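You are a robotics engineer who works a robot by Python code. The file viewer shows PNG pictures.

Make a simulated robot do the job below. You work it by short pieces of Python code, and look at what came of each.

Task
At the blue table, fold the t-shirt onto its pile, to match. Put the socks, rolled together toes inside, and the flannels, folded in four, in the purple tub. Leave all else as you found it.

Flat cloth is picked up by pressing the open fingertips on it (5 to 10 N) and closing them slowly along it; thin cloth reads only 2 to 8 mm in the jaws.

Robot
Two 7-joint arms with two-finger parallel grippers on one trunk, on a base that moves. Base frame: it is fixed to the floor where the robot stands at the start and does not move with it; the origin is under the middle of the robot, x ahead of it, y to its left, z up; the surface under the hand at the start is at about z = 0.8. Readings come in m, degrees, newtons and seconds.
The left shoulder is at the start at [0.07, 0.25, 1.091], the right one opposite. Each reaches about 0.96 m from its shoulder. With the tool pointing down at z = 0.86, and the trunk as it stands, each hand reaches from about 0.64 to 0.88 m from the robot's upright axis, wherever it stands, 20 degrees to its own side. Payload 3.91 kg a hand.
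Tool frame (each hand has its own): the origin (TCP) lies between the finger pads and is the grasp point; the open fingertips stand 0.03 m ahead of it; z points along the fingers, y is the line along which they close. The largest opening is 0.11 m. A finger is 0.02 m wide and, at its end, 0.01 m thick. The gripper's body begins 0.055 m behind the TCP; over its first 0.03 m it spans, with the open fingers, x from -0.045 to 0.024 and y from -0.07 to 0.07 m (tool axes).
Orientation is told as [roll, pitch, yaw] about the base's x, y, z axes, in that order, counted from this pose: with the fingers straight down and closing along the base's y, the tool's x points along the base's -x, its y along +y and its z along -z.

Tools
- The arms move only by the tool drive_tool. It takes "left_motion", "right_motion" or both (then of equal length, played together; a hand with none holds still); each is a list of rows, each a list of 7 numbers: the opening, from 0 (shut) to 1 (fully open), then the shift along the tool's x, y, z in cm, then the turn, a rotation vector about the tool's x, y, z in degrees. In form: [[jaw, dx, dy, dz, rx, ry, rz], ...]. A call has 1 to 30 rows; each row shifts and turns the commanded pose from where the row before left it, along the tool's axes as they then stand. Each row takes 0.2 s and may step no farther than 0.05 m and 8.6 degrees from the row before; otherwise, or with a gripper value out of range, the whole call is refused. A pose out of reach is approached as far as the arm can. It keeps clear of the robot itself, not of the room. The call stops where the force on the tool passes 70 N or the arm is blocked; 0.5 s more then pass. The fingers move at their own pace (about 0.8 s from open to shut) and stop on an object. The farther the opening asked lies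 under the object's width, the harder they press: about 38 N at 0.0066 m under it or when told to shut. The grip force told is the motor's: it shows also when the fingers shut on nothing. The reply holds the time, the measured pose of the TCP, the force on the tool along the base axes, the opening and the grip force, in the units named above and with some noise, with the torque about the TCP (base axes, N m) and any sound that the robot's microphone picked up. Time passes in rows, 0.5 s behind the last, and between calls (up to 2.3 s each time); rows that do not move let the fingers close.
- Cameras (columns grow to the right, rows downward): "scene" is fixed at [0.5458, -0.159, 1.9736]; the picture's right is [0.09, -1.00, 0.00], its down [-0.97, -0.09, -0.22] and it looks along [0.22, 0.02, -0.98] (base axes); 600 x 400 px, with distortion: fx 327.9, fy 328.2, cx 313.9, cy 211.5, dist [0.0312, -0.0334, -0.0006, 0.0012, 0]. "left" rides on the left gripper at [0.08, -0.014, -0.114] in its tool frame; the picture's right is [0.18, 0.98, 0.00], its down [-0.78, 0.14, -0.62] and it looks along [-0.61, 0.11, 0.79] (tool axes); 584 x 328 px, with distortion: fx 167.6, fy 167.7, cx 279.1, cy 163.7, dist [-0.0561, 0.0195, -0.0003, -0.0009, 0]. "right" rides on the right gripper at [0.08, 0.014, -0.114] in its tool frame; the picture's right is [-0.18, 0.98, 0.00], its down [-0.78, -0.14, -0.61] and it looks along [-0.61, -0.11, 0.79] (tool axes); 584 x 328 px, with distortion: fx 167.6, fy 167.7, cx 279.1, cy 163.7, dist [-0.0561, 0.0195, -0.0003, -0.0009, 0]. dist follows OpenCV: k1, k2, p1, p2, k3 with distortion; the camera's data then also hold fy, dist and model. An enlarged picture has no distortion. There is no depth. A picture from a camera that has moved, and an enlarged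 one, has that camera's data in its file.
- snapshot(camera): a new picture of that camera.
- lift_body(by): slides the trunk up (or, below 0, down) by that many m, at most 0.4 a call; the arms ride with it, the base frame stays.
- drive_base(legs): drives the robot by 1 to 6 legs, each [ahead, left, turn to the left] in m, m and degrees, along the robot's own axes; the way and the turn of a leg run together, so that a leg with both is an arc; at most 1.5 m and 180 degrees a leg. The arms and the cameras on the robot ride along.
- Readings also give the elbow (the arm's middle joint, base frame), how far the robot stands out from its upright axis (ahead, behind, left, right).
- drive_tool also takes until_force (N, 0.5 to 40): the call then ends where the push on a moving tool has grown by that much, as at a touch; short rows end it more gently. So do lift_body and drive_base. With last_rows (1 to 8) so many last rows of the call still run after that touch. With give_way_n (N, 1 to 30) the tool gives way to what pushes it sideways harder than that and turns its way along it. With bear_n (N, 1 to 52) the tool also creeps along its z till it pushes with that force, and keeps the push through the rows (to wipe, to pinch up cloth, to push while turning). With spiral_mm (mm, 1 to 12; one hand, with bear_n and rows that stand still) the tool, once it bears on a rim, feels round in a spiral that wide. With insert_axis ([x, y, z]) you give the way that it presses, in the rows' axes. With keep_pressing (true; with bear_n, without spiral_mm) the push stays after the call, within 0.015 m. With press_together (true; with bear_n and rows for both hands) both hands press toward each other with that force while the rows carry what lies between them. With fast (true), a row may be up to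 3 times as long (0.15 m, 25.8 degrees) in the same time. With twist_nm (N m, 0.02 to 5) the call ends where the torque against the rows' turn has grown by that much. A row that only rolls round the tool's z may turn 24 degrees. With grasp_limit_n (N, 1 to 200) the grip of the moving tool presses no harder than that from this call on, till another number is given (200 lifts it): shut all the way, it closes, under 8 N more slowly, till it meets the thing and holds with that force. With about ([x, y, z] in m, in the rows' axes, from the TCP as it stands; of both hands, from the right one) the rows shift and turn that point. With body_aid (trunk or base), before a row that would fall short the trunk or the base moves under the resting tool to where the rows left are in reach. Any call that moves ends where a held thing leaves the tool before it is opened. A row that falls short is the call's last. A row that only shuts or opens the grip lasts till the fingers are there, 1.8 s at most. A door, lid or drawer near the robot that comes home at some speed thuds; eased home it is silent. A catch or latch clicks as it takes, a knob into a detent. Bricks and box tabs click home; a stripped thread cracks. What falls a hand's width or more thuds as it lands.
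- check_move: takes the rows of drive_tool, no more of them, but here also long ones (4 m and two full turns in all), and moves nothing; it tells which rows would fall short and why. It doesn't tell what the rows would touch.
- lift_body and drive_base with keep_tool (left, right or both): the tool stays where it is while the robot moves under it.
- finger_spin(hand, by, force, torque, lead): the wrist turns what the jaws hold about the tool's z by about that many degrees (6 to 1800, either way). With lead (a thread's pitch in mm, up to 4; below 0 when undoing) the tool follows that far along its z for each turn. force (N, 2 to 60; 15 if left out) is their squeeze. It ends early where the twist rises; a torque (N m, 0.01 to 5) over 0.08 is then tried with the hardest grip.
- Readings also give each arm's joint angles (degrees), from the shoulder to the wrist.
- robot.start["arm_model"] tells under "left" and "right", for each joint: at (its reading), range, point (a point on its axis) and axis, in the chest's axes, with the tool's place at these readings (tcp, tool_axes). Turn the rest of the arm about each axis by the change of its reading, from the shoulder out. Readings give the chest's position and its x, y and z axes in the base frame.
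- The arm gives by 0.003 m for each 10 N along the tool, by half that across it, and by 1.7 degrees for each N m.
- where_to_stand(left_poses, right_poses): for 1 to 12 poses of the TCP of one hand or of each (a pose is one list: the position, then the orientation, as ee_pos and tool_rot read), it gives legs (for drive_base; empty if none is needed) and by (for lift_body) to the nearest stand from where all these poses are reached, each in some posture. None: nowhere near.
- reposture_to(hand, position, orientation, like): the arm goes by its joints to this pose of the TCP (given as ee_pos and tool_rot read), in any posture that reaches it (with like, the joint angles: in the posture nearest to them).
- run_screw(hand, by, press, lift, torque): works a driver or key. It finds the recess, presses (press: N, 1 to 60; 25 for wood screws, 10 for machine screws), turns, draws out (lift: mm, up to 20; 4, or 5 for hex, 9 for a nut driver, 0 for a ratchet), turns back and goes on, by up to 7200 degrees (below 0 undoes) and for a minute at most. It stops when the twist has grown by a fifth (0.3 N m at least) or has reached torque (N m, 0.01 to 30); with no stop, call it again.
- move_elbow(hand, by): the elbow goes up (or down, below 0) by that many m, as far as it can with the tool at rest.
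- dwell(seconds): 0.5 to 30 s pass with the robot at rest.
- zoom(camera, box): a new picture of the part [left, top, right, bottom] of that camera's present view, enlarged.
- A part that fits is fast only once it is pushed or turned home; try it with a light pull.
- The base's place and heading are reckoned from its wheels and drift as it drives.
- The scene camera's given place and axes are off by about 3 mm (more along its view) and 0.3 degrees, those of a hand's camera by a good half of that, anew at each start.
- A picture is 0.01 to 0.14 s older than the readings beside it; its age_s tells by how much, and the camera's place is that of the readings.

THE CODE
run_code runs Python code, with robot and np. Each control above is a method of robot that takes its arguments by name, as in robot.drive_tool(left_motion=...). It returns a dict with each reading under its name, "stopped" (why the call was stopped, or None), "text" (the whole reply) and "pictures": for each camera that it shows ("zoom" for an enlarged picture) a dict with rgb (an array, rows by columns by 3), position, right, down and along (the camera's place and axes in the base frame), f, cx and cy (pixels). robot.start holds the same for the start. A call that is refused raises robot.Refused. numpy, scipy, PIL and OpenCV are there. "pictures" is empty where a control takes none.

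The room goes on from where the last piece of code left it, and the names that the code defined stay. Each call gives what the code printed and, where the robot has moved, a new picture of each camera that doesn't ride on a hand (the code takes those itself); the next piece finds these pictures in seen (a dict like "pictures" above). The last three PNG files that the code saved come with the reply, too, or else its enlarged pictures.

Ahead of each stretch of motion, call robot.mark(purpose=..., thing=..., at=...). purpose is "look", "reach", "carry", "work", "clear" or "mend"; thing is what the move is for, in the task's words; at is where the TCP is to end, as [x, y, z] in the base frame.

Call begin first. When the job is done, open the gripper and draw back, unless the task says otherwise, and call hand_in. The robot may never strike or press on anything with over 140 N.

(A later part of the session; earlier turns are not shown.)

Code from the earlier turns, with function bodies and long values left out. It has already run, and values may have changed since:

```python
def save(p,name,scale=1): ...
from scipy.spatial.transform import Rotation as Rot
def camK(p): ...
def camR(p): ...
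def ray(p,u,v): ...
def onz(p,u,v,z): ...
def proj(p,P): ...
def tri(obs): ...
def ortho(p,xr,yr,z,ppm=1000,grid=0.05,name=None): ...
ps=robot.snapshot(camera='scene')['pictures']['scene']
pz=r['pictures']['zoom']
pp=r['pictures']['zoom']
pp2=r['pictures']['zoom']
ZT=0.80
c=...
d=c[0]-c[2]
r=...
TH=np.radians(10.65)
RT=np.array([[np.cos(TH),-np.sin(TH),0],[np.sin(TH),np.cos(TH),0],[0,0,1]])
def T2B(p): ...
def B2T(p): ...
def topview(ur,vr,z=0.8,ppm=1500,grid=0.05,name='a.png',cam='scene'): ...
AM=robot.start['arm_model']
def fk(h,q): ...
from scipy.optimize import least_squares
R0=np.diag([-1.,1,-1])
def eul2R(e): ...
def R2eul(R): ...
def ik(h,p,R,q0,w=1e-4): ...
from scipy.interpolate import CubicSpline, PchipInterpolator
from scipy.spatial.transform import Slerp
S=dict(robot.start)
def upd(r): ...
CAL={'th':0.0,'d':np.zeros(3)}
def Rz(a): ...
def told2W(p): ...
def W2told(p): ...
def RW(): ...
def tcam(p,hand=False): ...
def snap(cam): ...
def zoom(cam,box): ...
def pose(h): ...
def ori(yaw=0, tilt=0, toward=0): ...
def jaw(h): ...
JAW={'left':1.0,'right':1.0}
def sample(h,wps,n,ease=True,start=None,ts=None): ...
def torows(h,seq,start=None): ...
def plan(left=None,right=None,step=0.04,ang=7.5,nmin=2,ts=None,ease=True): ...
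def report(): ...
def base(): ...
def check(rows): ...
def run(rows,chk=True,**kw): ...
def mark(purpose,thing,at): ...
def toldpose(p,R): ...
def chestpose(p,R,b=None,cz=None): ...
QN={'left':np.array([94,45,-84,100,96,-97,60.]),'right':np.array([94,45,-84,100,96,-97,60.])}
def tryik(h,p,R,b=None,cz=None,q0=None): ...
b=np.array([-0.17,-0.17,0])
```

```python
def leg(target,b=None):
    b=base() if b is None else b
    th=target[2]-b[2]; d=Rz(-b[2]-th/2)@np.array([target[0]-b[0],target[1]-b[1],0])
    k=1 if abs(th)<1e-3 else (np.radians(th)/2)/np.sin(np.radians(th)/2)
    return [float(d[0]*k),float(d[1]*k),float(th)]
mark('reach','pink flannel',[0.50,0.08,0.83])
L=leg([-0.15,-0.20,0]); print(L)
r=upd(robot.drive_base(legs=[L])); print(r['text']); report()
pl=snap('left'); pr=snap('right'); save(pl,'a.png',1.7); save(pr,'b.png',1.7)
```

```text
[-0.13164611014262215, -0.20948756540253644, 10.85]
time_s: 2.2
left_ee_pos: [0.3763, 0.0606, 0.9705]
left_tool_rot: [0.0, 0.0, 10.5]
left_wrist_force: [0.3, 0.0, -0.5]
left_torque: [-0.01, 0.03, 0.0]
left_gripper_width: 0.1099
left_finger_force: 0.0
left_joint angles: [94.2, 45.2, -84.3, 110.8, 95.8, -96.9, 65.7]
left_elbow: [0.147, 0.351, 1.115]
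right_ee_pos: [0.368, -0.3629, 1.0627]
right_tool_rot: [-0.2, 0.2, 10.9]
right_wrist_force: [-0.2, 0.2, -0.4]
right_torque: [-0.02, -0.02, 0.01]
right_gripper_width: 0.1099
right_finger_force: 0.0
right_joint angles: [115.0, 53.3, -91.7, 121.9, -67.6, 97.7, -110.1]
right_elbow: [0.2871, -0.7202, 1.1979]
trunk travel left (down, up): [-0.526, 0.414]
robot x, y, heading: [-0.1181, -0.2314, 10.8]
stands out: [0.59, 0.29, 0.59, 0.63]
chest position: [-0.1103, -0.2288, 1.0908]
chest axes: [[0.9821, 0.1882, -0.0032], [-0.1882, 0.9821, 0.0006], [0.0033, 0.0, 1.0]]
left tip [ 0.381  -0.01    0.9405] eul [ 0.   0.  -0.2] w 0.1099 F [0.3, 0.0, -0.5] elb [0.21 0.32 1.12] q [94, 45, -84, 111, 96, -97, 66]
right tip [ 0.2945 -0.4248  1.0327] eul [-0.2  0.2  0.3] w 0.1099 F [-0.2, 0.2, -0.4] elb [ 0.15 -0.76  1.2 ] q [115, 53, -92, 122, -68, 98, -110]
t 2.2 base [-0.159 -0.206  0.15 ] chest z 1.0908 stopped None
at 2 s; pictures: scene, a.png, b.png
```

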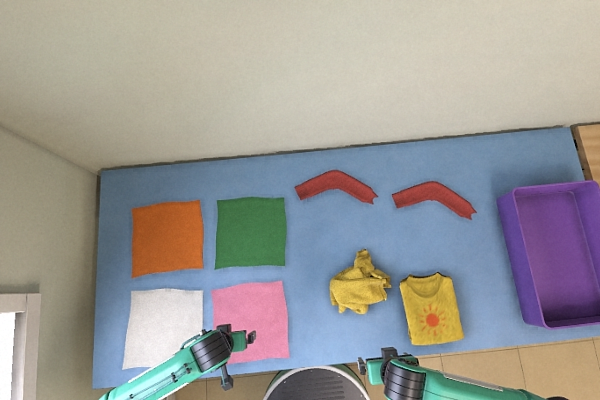

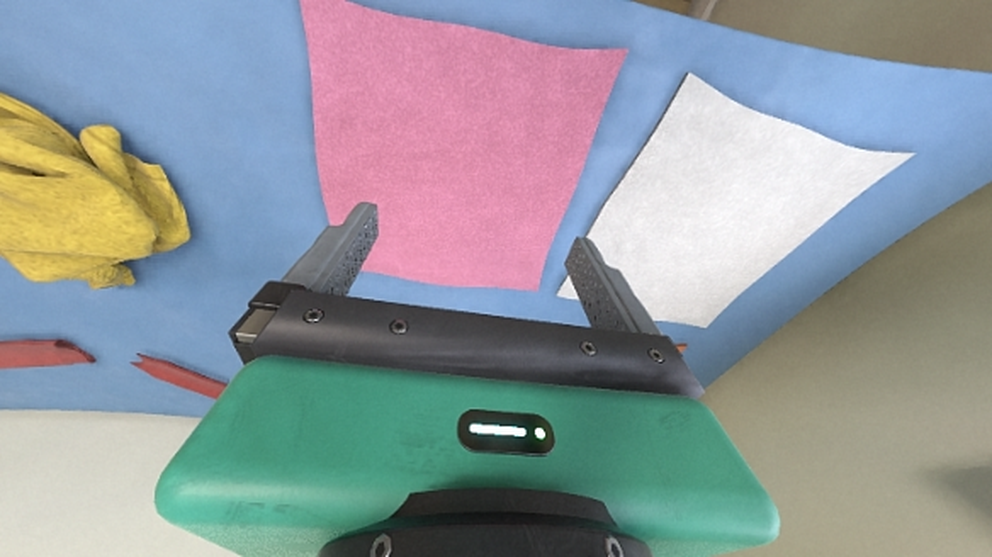

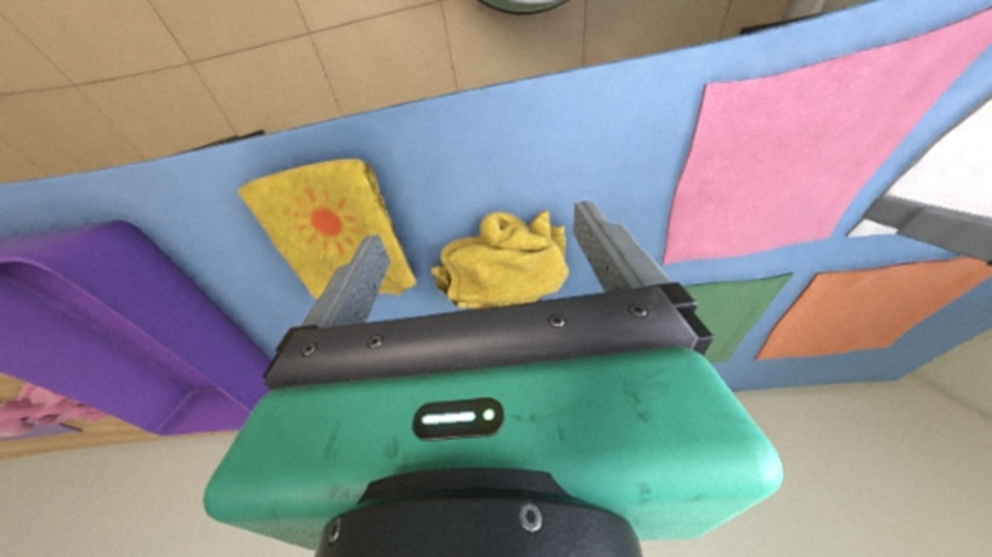

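```python
for nm,u_,v_ in(('NL',629,48),('FL',539,290)): print(nm,onz(pl,u_/1.7,v_/1.7,0.8).round(4))
for nm,u_,v_ in(('NR',706,83),('FR',664,263)): print(nm,onz(pr,u_/1.7,v_/1.7,0.8).round(4))
OP=0.035
pL=np.array([0.501,0.085,0.84]); pR=np.array([0.509,-0.13,0.88])
mark('reach','pink flannel',pL)
rows=plan(left=[([0.47,0.06,0.885],ori(-65)),(pL,ori(-90),OP/0.11)])
print(len(rows['left']))
run(rows)
q,e,el=tryik('right',pR,ori(90)); print(q.round(),e)
P_,O_=toldpose(pR,ori(90))
mark('reach','pink flannel',pR)
r=upd(robot.reposture_to(hand='right',position=P_,orientation=O_,like=[float(x) for x in q])); print(r['stopped'])
report()
pl=snap('left'); pr=snap('right'); save(pl,'a.png',1.7); save(pr,'b.png',1.7)
```

```text
NL [0.2702 0.0946 0.8   ]
FL [0.5244 0.1011 0.8   ]
NR [ 0.2759 -0.1597  0.8   ]
FR [ 0.5252 -0.152   0.8   ]
16
>> ["left joints allow a turn about the tool's z of: [120.0, -220.0]"]
[ 90.   2. -89.  62.  90. -91. -29.] 1.5528777074702336e-05
None
left tip [0.5003 0.0864 0.8407] eul [ -0.1  -0.3 -89.7] w 0.0351 F [0.2, -0.1, -0.1] elb [0.21 0.32 1.07] q [86, 46, -88, 88, 87, -89, -48]
right tip [ 0.5089 -0.1297  0.8798] eul [ 0.2  0.2 89.9] w 0.1099 F [-0.1, 0.4, -0.3] elb [ 0.32 -0.45  1.1 ] q [92, 3, -91, 65, 92, -90, -27]
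t 11.7 base [-0.159 -0.206  0.25 ] chest z 1.0894 stopped None
at 12 s; pictures: scene, a.png, b.png
```

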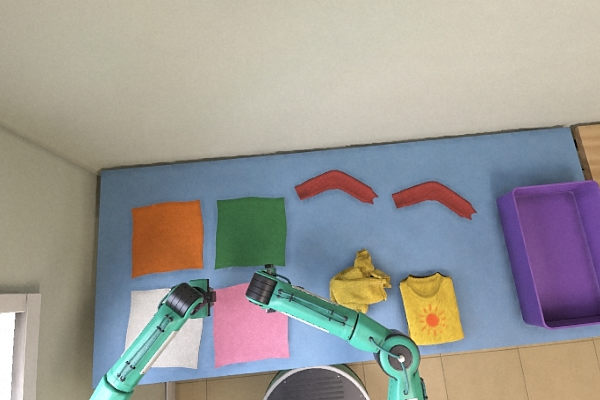

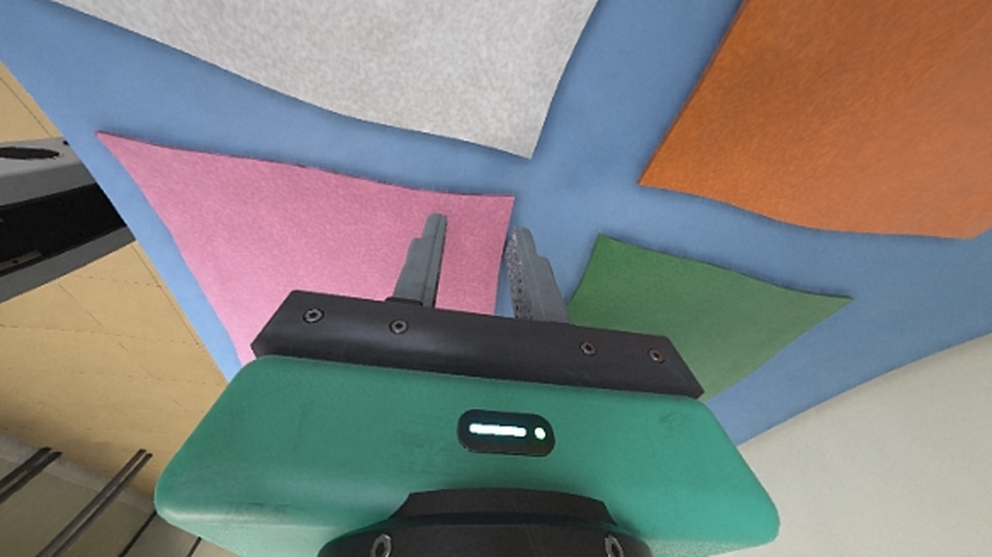

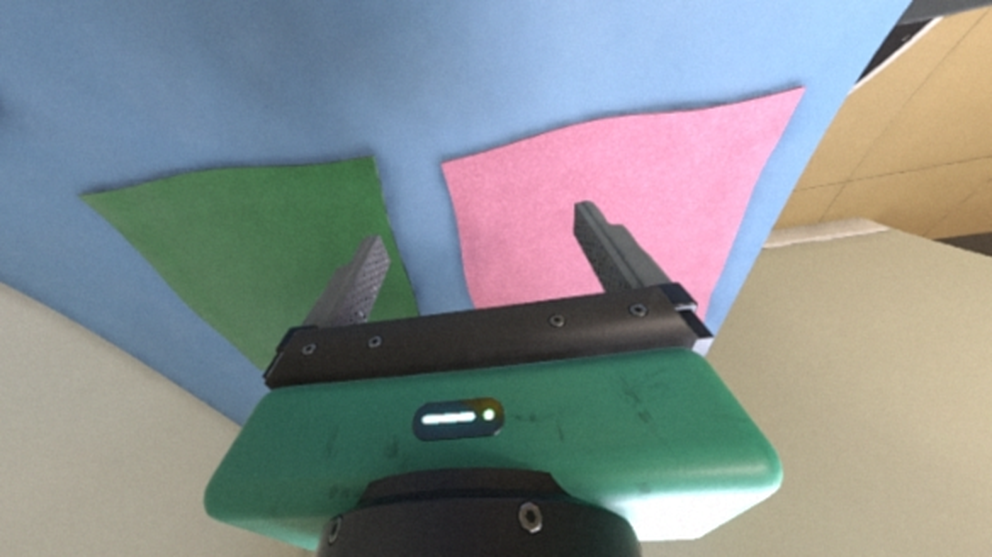

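```python
FL=onz(pl,515/1.7,197/1.7,0.801); NL=onz(pl,97/1.7,131/1.7,0.801)
FR=onz(pr,441/1.7,163/1.7,0.801); NR=onz(pr,805/1.7,86/1.7,0.801)
print(FL,NL,FR,NR)
for cam,p in(('left',pl),('right',pr)):
    t,R=pose(cam)
    print(cam,[ (proj(p,[t+s*R[:,1]*S[cam+'_gripper_width']/2+0.01*R[:,0]])[0]*1.7).round() for s in(-1,1)])
```

```text
[0.52549055 0.09768154 0.801     ] [0.27051802 0.09246172 0.801     ] [ 0.53085722 -0.15292428  0.801     ] [ 0.28009153 -0.15855535  0.801     ]
left [array([446., 214.]), array([509., 224.])]
right [array([379., 237.]), array([574., 204.])]
at 12 s; pictures: none, as the robot has not moved
```

```python
pL=np.array([0.503,0.081,0.809]); pR=np.array([0.508,-0.137,0.809])
mark('reach','pink flannel',pR)
run(plan(left=[(pL,ori(-90),OP/0.11)],right=[([0.508,-0.137,0.83],ori(90),OP/0.11),(pR,)],step=0.02))
report()
j=OP/0.11
r=run({h:[[j,0,0,0,0,0,0]]*4 for h in('left','right')},chk=False,bear_n=7)
report()
r=zoom('left',[220,70,350,200]); save(r,'a.png',1.5)
r=zoom('right',[220,70,350,200]); save(r,'b.png',1.5)
```

```text
>> ["left joints allow a turn about the tool's z of: [120.0, -220.0]", "right joints allow a turn about the tool's z of: [200.0, -140.0]"]
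left tip [0.5026 0.0813 0.8085] eul [ -0.1   0.1 -90.2] w 0.0351 F [0.1, -0.2, 0.0] elb [0.21 0.31 1.06] q [83, 44, -88, 87, 85, -87, -48]
right tip [ 0.5077 -0.1367  0.809 ] eul [ 0.1  0.  90.4] w 0.0348 F [-0.1, 0.1, -0.2] elb [ 0.32 -0.46  1.06] q [86, 4, -93, 66, 87, -86, -28]
t 13.2 base [-0.159 -0.206  0.25 ] chest z 1.0894 stopped None
>> ["left joints allow a turn about the tool's z of: [120.0, -220.0]", "right joints allow a turn about the tool's z of: [200.0, -140.0]"]
left tip [0.5026 0.081  0.8015] eul [  0.1   0.1 -90.3] w 0.0351 F [0.8, 0.5, 7.2] elb [0.21 0.31 1.05] q [83, 44, -89, 87, 85, -86, -48]
right tip [ 0.5076 -0.1368  0.8026] eul [-0.1  0.  90.4] w 0.0348 F [0.9, 0.4, 6.7] elb [ 0.32 -0.46  1.06] q [85, 3, -93, 65, 87, -85, -28]
t 14.2 base [-0.159 -0.206  0.25 ] chest z 1.0896 stopped None
at 14 s; pictures: scene, a.png, b.png
```

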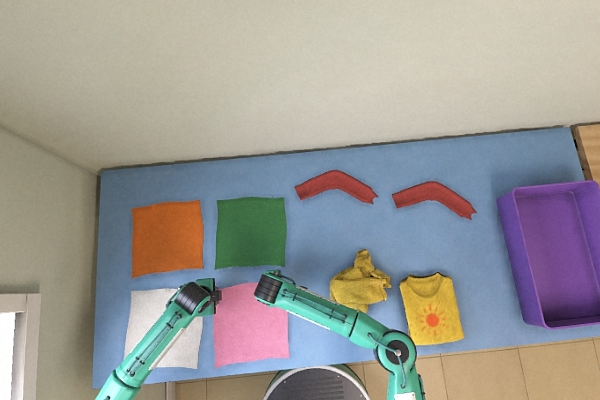

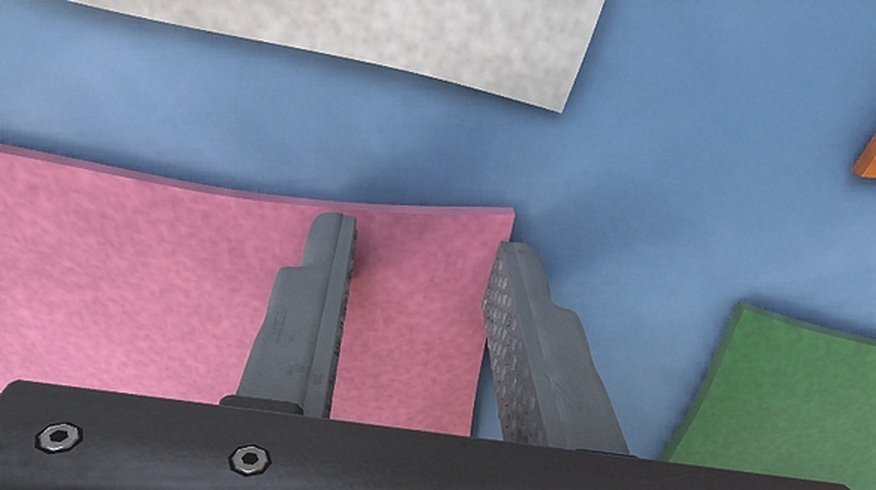

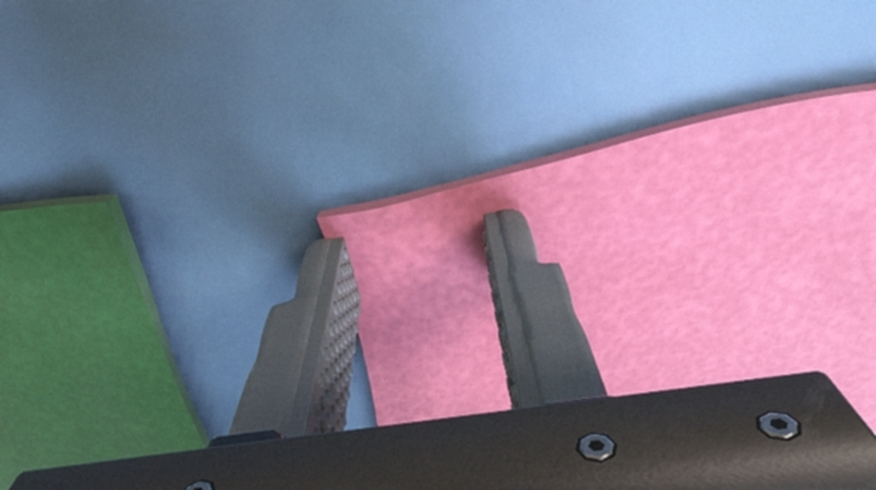

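```python
def run(rows,chk=True,**kw):
    n=len(next(iter(rows.values())))
    k=int(np.ceil(n/30)); m=int(np.ceil(n/k))
    for i in range(0,n,m):
        part={h:v[i:i+m] for h,v in rows.items()}
        if chk:
            t=check(part)
            if 'every row is in reach' not in t: raise RuntimeError(t)
        r=upd(robot.drive_tool(**{h+'_motion':v for h,v in part.items()},**kw))
        for h,v in part.items(): JAW[h]=v[-1][0]
        extra=[l for l in r['text'].split('\n') if 'joints allow' not in l and not any(l.startswith(x) for x in('time_s','left_','right_','trunk','robot x','stands','chest'))]
        if extra: print('>>',extra)
        if r['stopped']: print('STOPPED',r['stopped']); break
    return r
def pinchrows(h,shift=(0,0,0),pre=0,n=6,post=2):
    j=JAW[h]; R=pose(h)[1]; d=R.T@np.array(shift,float)*100/n
    return [[j,0,0,0,0,0,0]]*pre+[[j*(1-(i+1)/n),float(d[0]),float(d[1]),0,0,0,0] for i in range(n)]+[[0,0,0,0,0,0,0]]*post
def handviews(box=[200,60,370,200],hs=('left','right')):
    for h,nm in zip(hs,('a.png','b.png')): save(zoom(h,box),nm,1.5)
mark('work','pink flannel',[0.49,-0.137,0.8])
r=run({h:pinchrows(h,(-0.013,0,0)) for h in('left','right')},chk=False,bear_n=7)
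report(); handviews()
```

```text
left tip [0.4907 0.0797 0.8018] eul [  0.1  -0.2 -90.4] w 0.0049 F [2.6, -1.8, 6.8] elb [0.21 0.32 1.05] q [82, 46, -88, 89, 85, -86, -47]
right tip [ 0.4957 -0.1366  0.803 ] eul [-0.6 -0.2 89.9] w 0.0087 F [1.4, 2.7, 7.4] elb [ 0.32 -0.46  1.06] q [85, 5, -93, 69, 86, -85, -25]
t 15.9 base [-0.159 -0.206  0.25 ] chest z 1.0893 stopped None
at 16 s; pictures: scene, a.png, b.png
```

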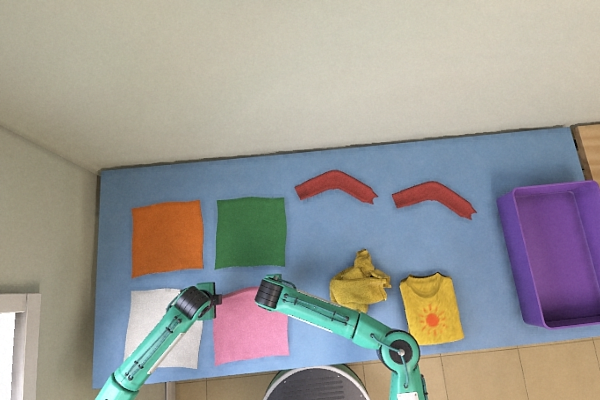

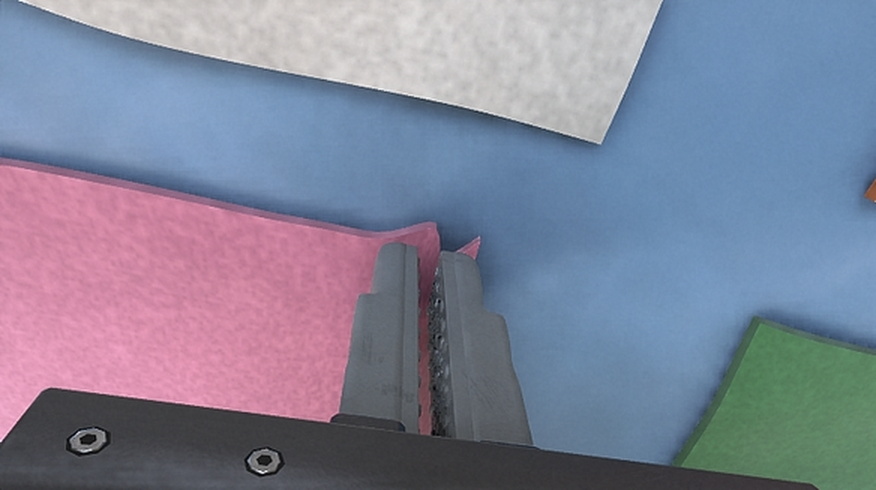

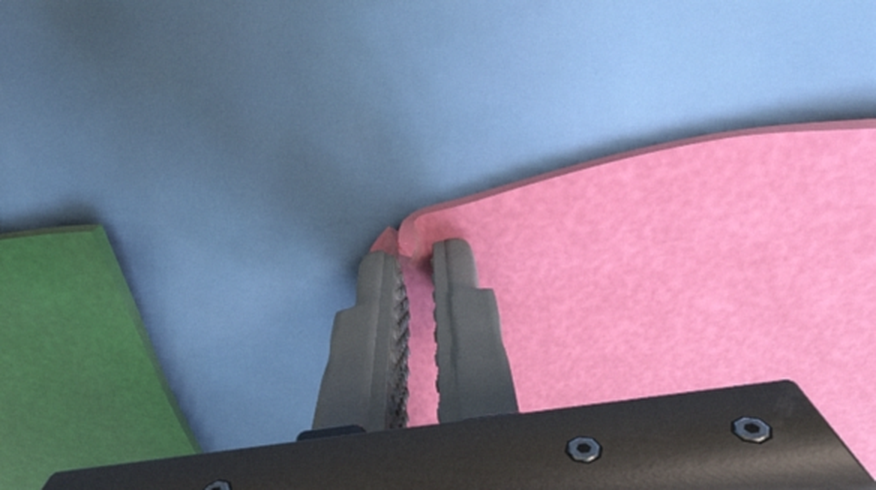

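```python
pl=snap('left'); pr=snap('right'); save(pl,'a.png',1.7); save(pr,'b.png',1.7)
q,raw=topview((0.25,0.57),(-0.2,0.13),z=0.802,ppm=2400,grid=0.02,name='c.png')
print(S['left_finger_force'],S['right_finger_force'])
```

```text
8.5 16.4
at 16 s; pictures: a.png, b.png, c.png
```

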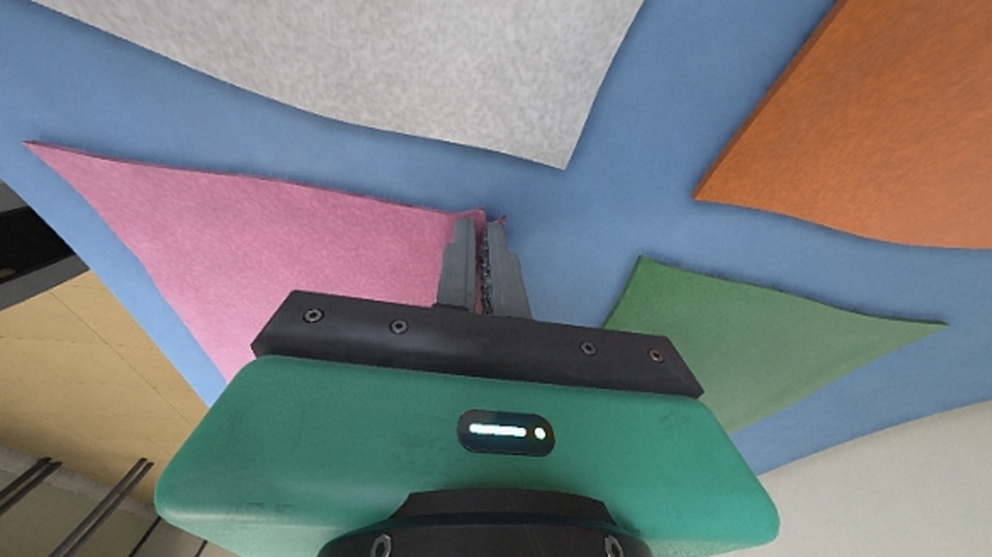

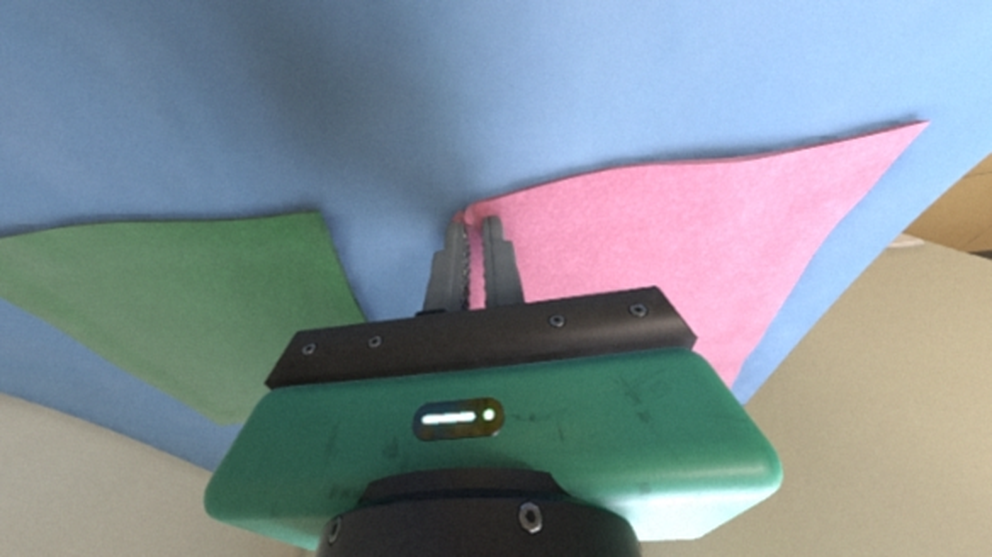

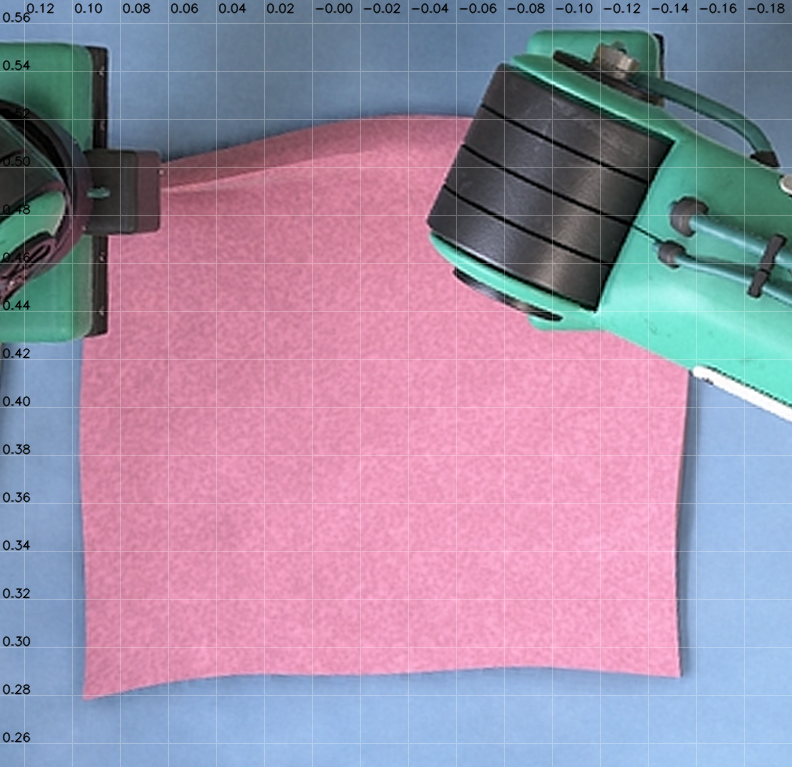

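```python
def arc(h,end,peak,yaw,tilt,toward,n=8):
    p0,_=pose(h); end=np.array(end,float); w=[]
    for i in range(1,n+1):
        s=i/n; a=np.pi*s; f=0.6*(0.5-0.5*np.cos(a))+0.4*s
        p=p0+(end-p0)*f; p[2]=p0[2]+(end[2]-p0[2])*s+(peak-0.5*(p0[2]+end[2]))*np.sin(a)
        w.append((p,ori(yaw,tilt*s,toward)))
    return w
eL=[0.315,0.076,0.82]; eR=[0.325,-0.142,0.82]
mark('work','pink flannel',eR)
rows=plan(left=arc('left',eL,0.885,-90,35,0),right=arc('right',eR,0.885,90,35,0),step=0.025)
print(len(rows['left']),check(rows))
run(rows); report(); handviews([150,30,420,220])
q,raw=topview((0.25,0.57),(-0.2,0.13),z=0.802,ppm=2400,grid=0.02,name='c.png')
```

```text
14 every row is in reach
left tip [0.3134 0.0758 0.8167] eul [ 34.8   0.3 -89.8] w 0.0038 F [0.1, -2.8, 1.1] elb [0.06 0.42 1.05] q [73, 71, -92, 143, 38, -76, -10]
right tip [ 0.3235 -0.1431  0.8175] eul [-34.4  -0.3  90.4] w 0.0032 F [-1.3, 2.9, 0.3] elb [ 0.32 -0.49  1.09] q [91, 8, -105, 119, 51, -90, 26]
t 19.2 base [-0.159 -0.206  0.25 ] chest z 1.09 stopped None
at 19 s; pictures: scene, a.png, b.png, c.png
```

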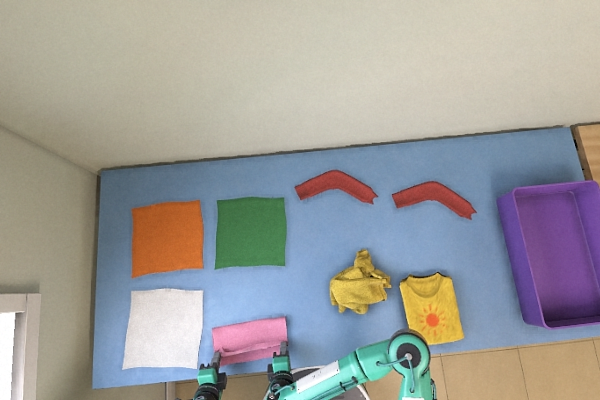

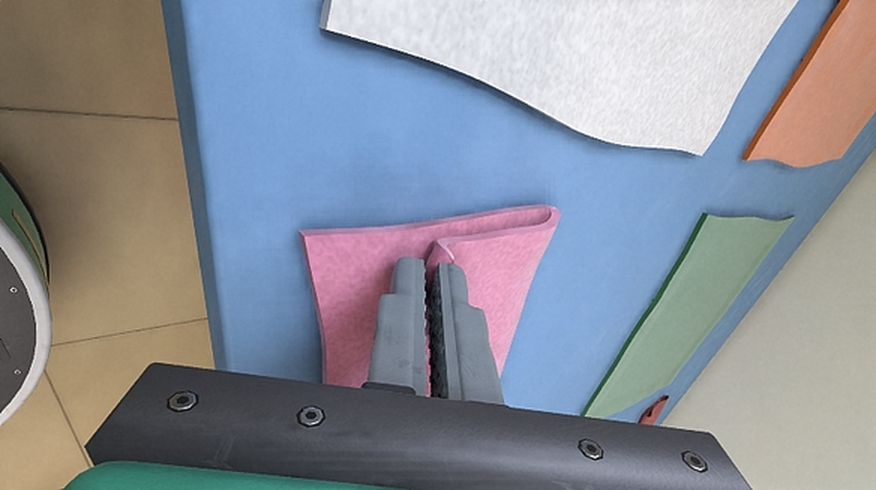

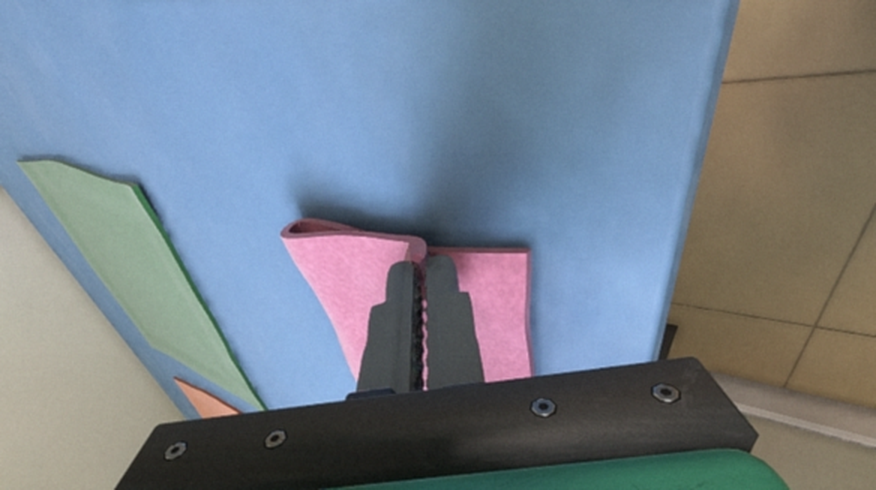

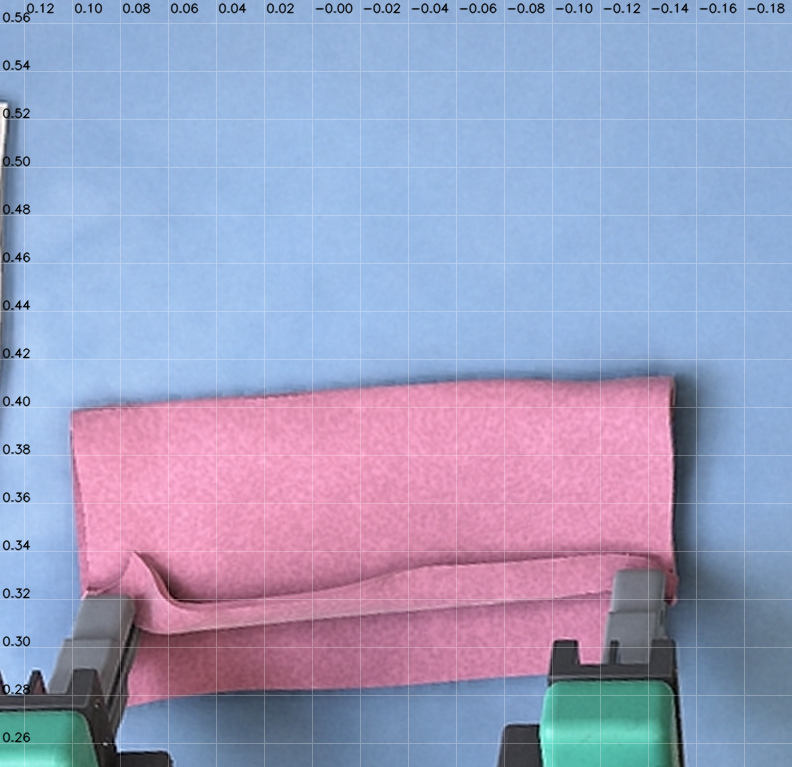

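```python
def release(hs,back=(-0.045,0,0.03),op=0.035,n1=3,n2=4):
    rows={}
    for h in hs:
        p,R=pose(h); j=op/0.11
        seq=[(p+np.array([0,0,0.002*(i+1)]),R,j*min(1,(i+1)/2)) for i in range(n1)]
        p1=seq[-1][0]; b=np.array(back,float)
        for i in range(n2):
            s=(i+1)/n2; seq.append((p1+b*[s,s,s*s],R,j))
        rows[h]=torows(h,seq)
    return run(rows)
mark('clear','pink flannel',[0.28,-0.14,0.855])
release(('left','right')); report(); handviews([150,30,420,220])
q,raw=topview((0.22,0.5),(-0.2,0.13),z=0.804,ppm=2400,grid=0.02,name='c.png')
```

```text
Traceback (most recent call last):
  File "code15", line 13, in <module>
    release(('left','right')); report(); handviews([150,30,420,220])
    ~~~~~~~^^^^^^^^^^^^^^^^^^
  File "code15", line 11, in release
    return run(rows)
  File "code12", line 9, in run
    if 'every row is in reach' not in t: raise RuntimeError(t)
                                         ^^^^^^^^^^^^^^^^^^^^^
RuntimeError: left hand would fall short: row 5, 6, 7 (row 5: joint 4 at its end (1 is at the shoulder); short by 0.012 m and 0.0 degrees; the last pose is in reach with the trunk moved by 0.1 m; with body_aid the robot looks for a place from which the rows are in reach)
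at 19 s; pictures: scene
```

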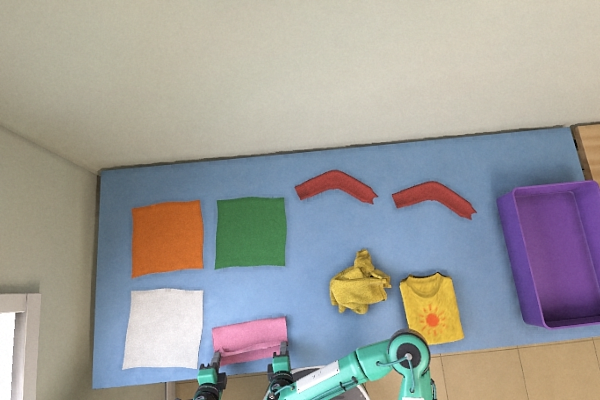

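```python
def release(hs,back=(-0.045,0,0.03),op=0.035,n1=3,n2=4,untilt=0,toward=0):
    rows={}
    for h in hs:
        p,R=pose(h); j=op/0.11
        seq=[(p+np.array([0,0,0.002*(i+1)]),R,j*min(1,(i+1)/2)) for i in range(n1)]
        p1=seq[-1][0]; b=np.array(back,float)
        for i in range(n2):
            s=(i+1)/n2; seq.append((p1+b*[s,s,s*s],ori(0,-untilt*s,toward)@R0@R,j))
        rows[h]=torows(h,seq)
    return run(rows)
release(('left','right'),untilt=16); report(); handviews([150,30,420,220])
q,raw=topview((0.22,0.5),(-0.2,0.13),z=0.804,ppm=2400,grid=0.02,name='c.png')
```

```text
left tip [0.2694 0.0757 0.8522] eul [ 19.    0.4 -89.9] w 0.0345 F [-0.4, -0.5, 0.2] elb [0.06 0.42 1.07] q [82, 71, -88, 143, 65, -84, -16]
right tip [ 0.2795 -0.1428  0.8539] eul [-18.4  -0.3  90.2] w 0.0351 F [-0.2, 0.5, -0.2] elb [ 0.31 -0.5   1.1 ] q [91, 10, -96, 119, 71, -91, 20]
t 21.8 base [-0.159 -0.206  0.25 ] chest z 1.0925 stopped None
at 22 s; pictures: scene, a.png, b.png, c.png
```

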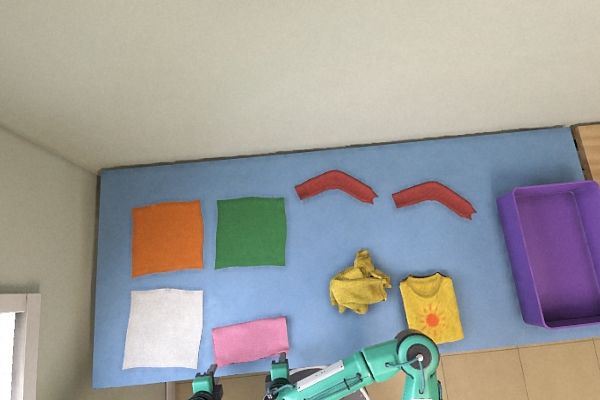

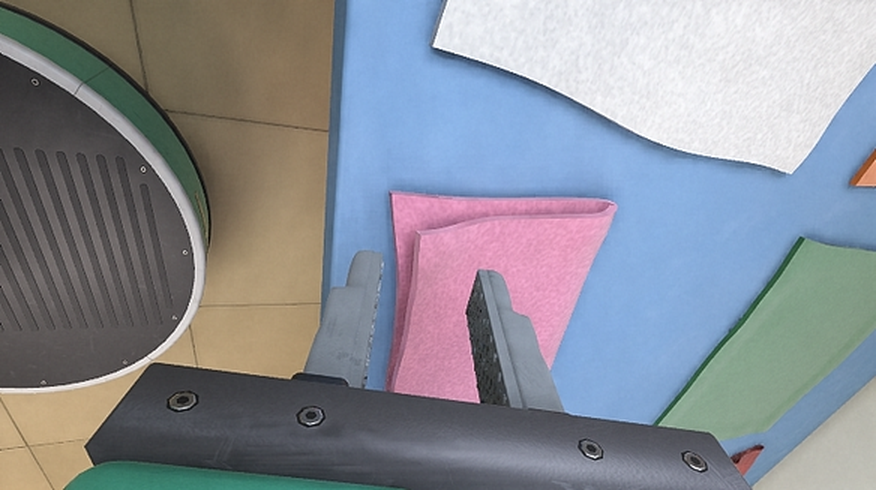

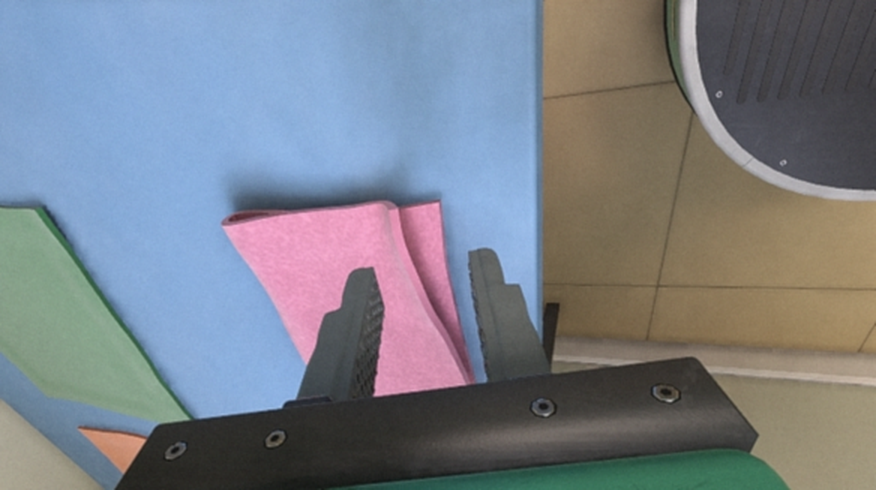

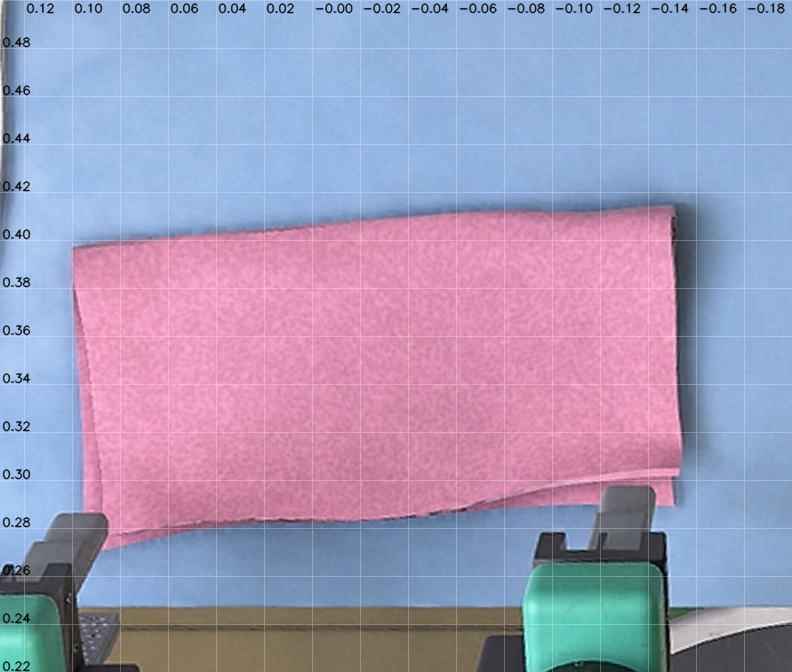

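```python
OP=0.038
pL=np.array([0.345,-0.153+0.004+OP/2,0.83])
mark('reach','pink flannel',pL)
rows=plan(left=[([0.31,-0.02,0.875],ori(-45,6,0)),([0.343,-0.12,0.85],ori(-3),OP/0.11),(pL,ori(0))],
          right=[([0.34,-0.27,0.91],ori(90,6,0)),([0.44,-0.33,0.94],ori(90)),([0.46,-0.33,0.94],ori(90))],ts=[0.45,0.9,1])
print(len(rows['left']),check(rows))
run(rows); report()
pl=snap('left'); save(pl,'a.png',1.7)
ortho(pl,(0.25,0.45),(-0.2,0.13),0.806,2400,0.02,'b.png');
```

```text
18 every row is in reach
left tip [ 0.3451 -0.1294  0.8297] eul [0.1 0.2 0. ] w 0.0374 F [0.2, -0.4, 0.0] elb [0.26 0.23 1.03] q [80, 30, -85, 112, 82, -94, 81]
right tip [ 0.4589 -0.33    0.9411] eul [-0.3  0.1 89.8] w 0.0351 F [-0.2, 0.3, -0.3] elb [ 0.26 -0.65  1.13] q [96, 32, -87, 94, 95, -96, -27]
t 26.5 base [-0.159 -0.206  0.25 ] chest z 1.0901 stopped None
at 27 s; pictures: scene, a.png, b.png
```

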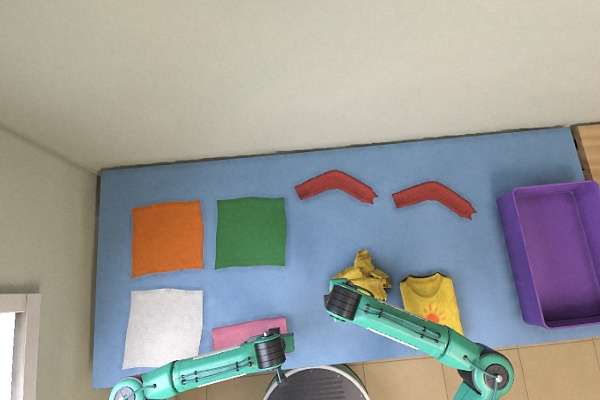

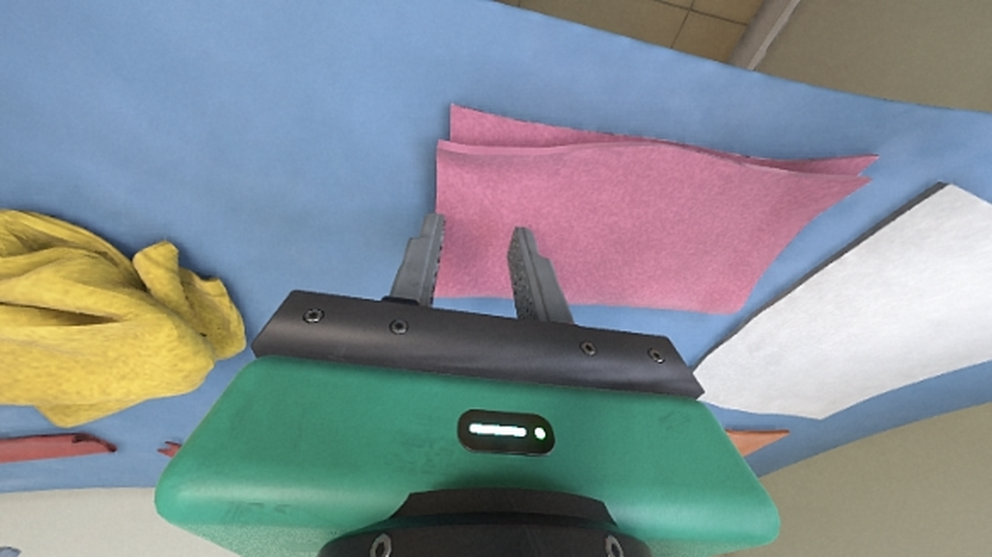

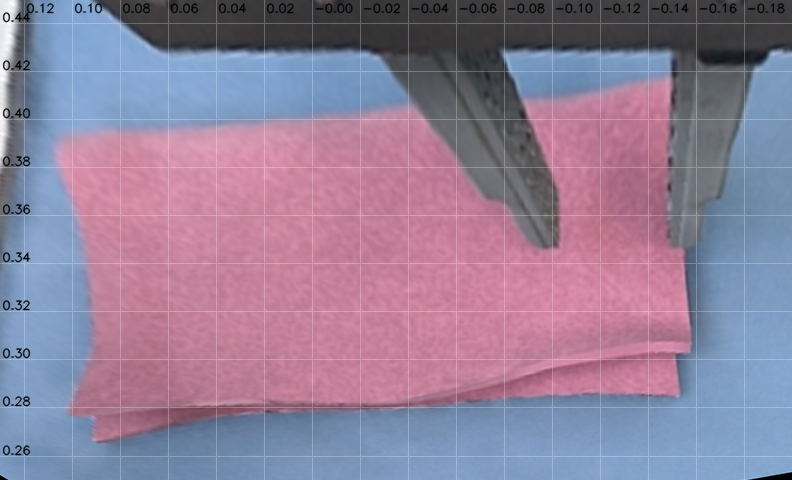

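```python
def pinch(targets,shifts,force=7,pre=4,n=6,post=3):
    # targets: hand -> tip position just over the cloth
    run(plan(**{h:[(p,)] for h,p in targets.items()},step=0.015))
    return run({h:pinchrows(h,shifts[h],pre=pre,n=n,post=post) for h in targets},chk=False,bear_n=force)
pinch({'left':[0.345,-0.129,0.812]},{'left':(0,0.016,0)})
report(); print(S['left_finger_force'])
pl=snap('left'); save(zoom('left',[200,20,400,200]),'a.png',1.5)
ortho(pl,(0.25,0.45),(-0.2,0.13),0.806,2400,0.02,'b.png');
```

```text
left tip [ 0.3444 -0.1142  0.8053] eul [ 0.  -0.3 -0.2] w 0.0061 F [0.0, -2.5, 7.1] elb [0.25 0.25 1.02] q [78, 33, -86, 113, 79, -92, 80]
right tip [ 0.4593 -0.3304  0.9413] eul [-0.3  0.1 89.8] w 0.0351 F [-0.2, 0.2, -0.2] elb [ 0.27 -0.65  1.13] q [96, 32, -87, 94, 95, -96, -27]
t 30.1 base [-0.159 -0.206  0.25 ] chest z 1.0902 stopped None
6.5
at 30 s; pictures: scene, a.png, b.png
```

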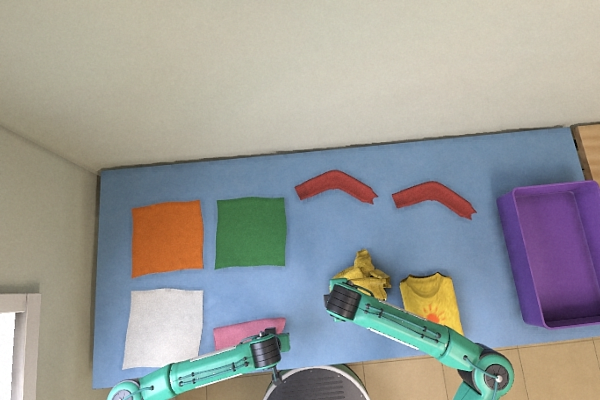

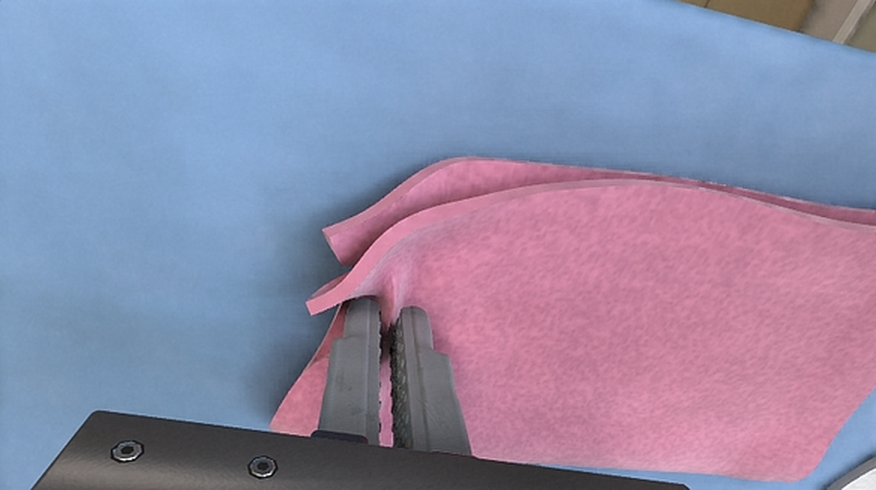

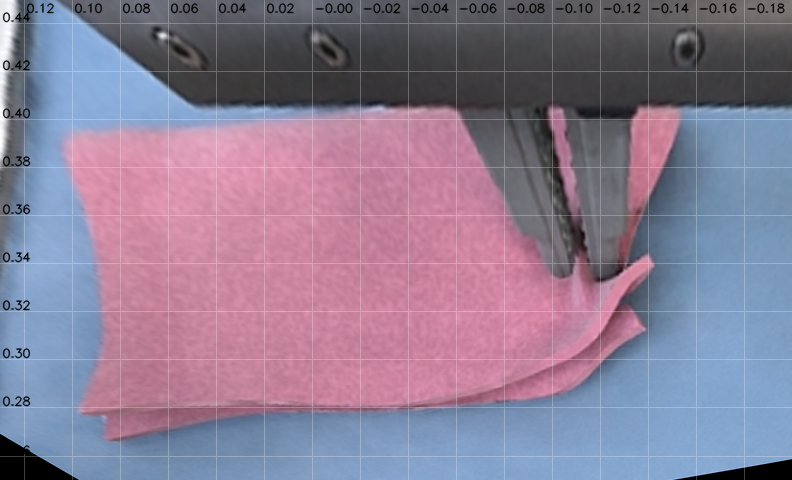

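```python
eL=[0.334,0.053,0.826]
mark('work','pink flannel',eL)
rows=plan(left=arc('left',eL,0.89,0,35,-90),step=0.025)
print(len(rows['left']),check(rows))
run({'left':rows['left'][:6]}); report()
save(zoom('left',[150,20,450,220]),'a.png',1.5)
save(snap('right'),'b.png',1.7)
```

```text
14 every row is in reach
left tip [ 0.3411 -0.0572  0.8792] eul [-13.    0.5   0.2] w 0.0058 F [-0.1, -0.4, 0.0] elb [0.19 0.33 1.04] q [78, 47, -75, 119, 91, -87, 70]
right tip [ 0.4598 -0.3301  0.9411] eul [-0.3  0.1 89.8] w 0.0351 F [0.1, 0.4, -0.3] elb [ 0.27 -0.65  1.13] q [96, 32, -87, 94, 95, -96, -27]
t 31.9 base [-0.159 -0.206  0.25 ] chest z 1.0901 stopped None
at 32 s; pictures: scene, a.png, b.png
```

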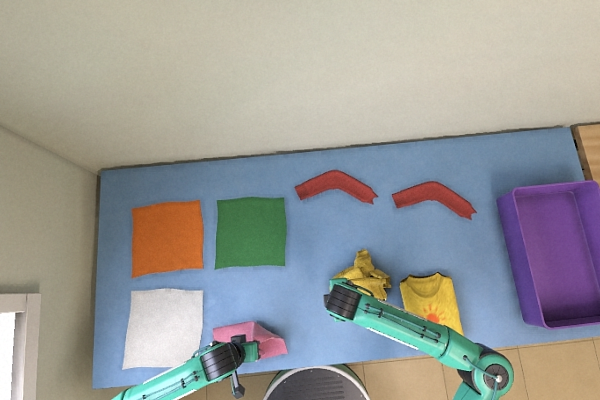

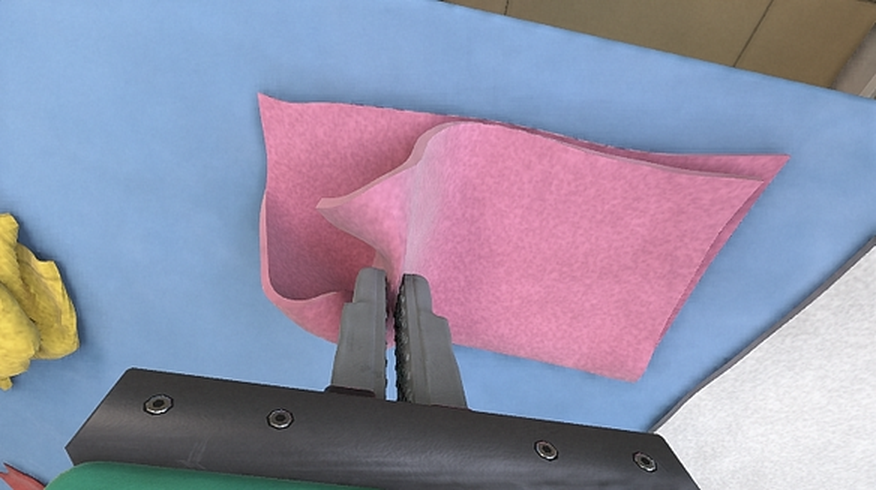

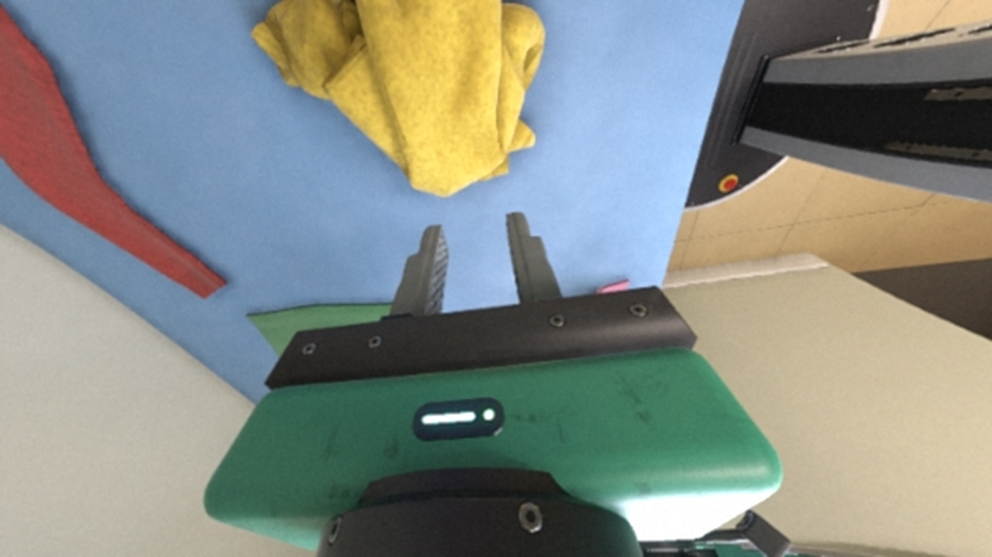

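```python
mark('mend','pink flannel',[0.345,-0.125,0.83])
run(plan(left=[([0.344,-0.098,0.85],ori(0,4,-90)),([0.345,-0.116,0.813],ori(0))],step=0.025))
p,R=pose('left')
run(plan(left=[([0.345,-0.122,0.815],ori(0),0.035/0.11),([0.345,-0.13,0.835],ori(0,7,90),0.058/0.11)],nmin=6,ts=[0.5,1],ease=False))
report()
pl=snap('left'); save(zoom('left',[200,20,400,200]),'a.png',1.5)
ortho(pl,(0.25,0.45),(-0.2,0.13),0.805,2400,0.02,'b.png');
```

```text
left tip [ 0.345  -0.1308  0.8354] eul [ 7.1 -0.1  0. ] w 0.0577 F [0.8, -0.2, -0.1] elb [0.28 0.21 1.04] q [82, 26, -86, 110, 82, -100, 83]
right tip [ 0.4595 -0.3303  0.9412] eul [-0.3  0.1 89.8] w 0.0351 F [0.0, 0.4, -0.2] elb [ 0.27 -0.65  1.13] q [96, 32, -87, 94, 95, -96, -27]
t 35.0 base [-0.159 -0.206  0.25 ] chest z 1.0903 stopped None
at 35 s; pictures: scene, a.png, b.png
```

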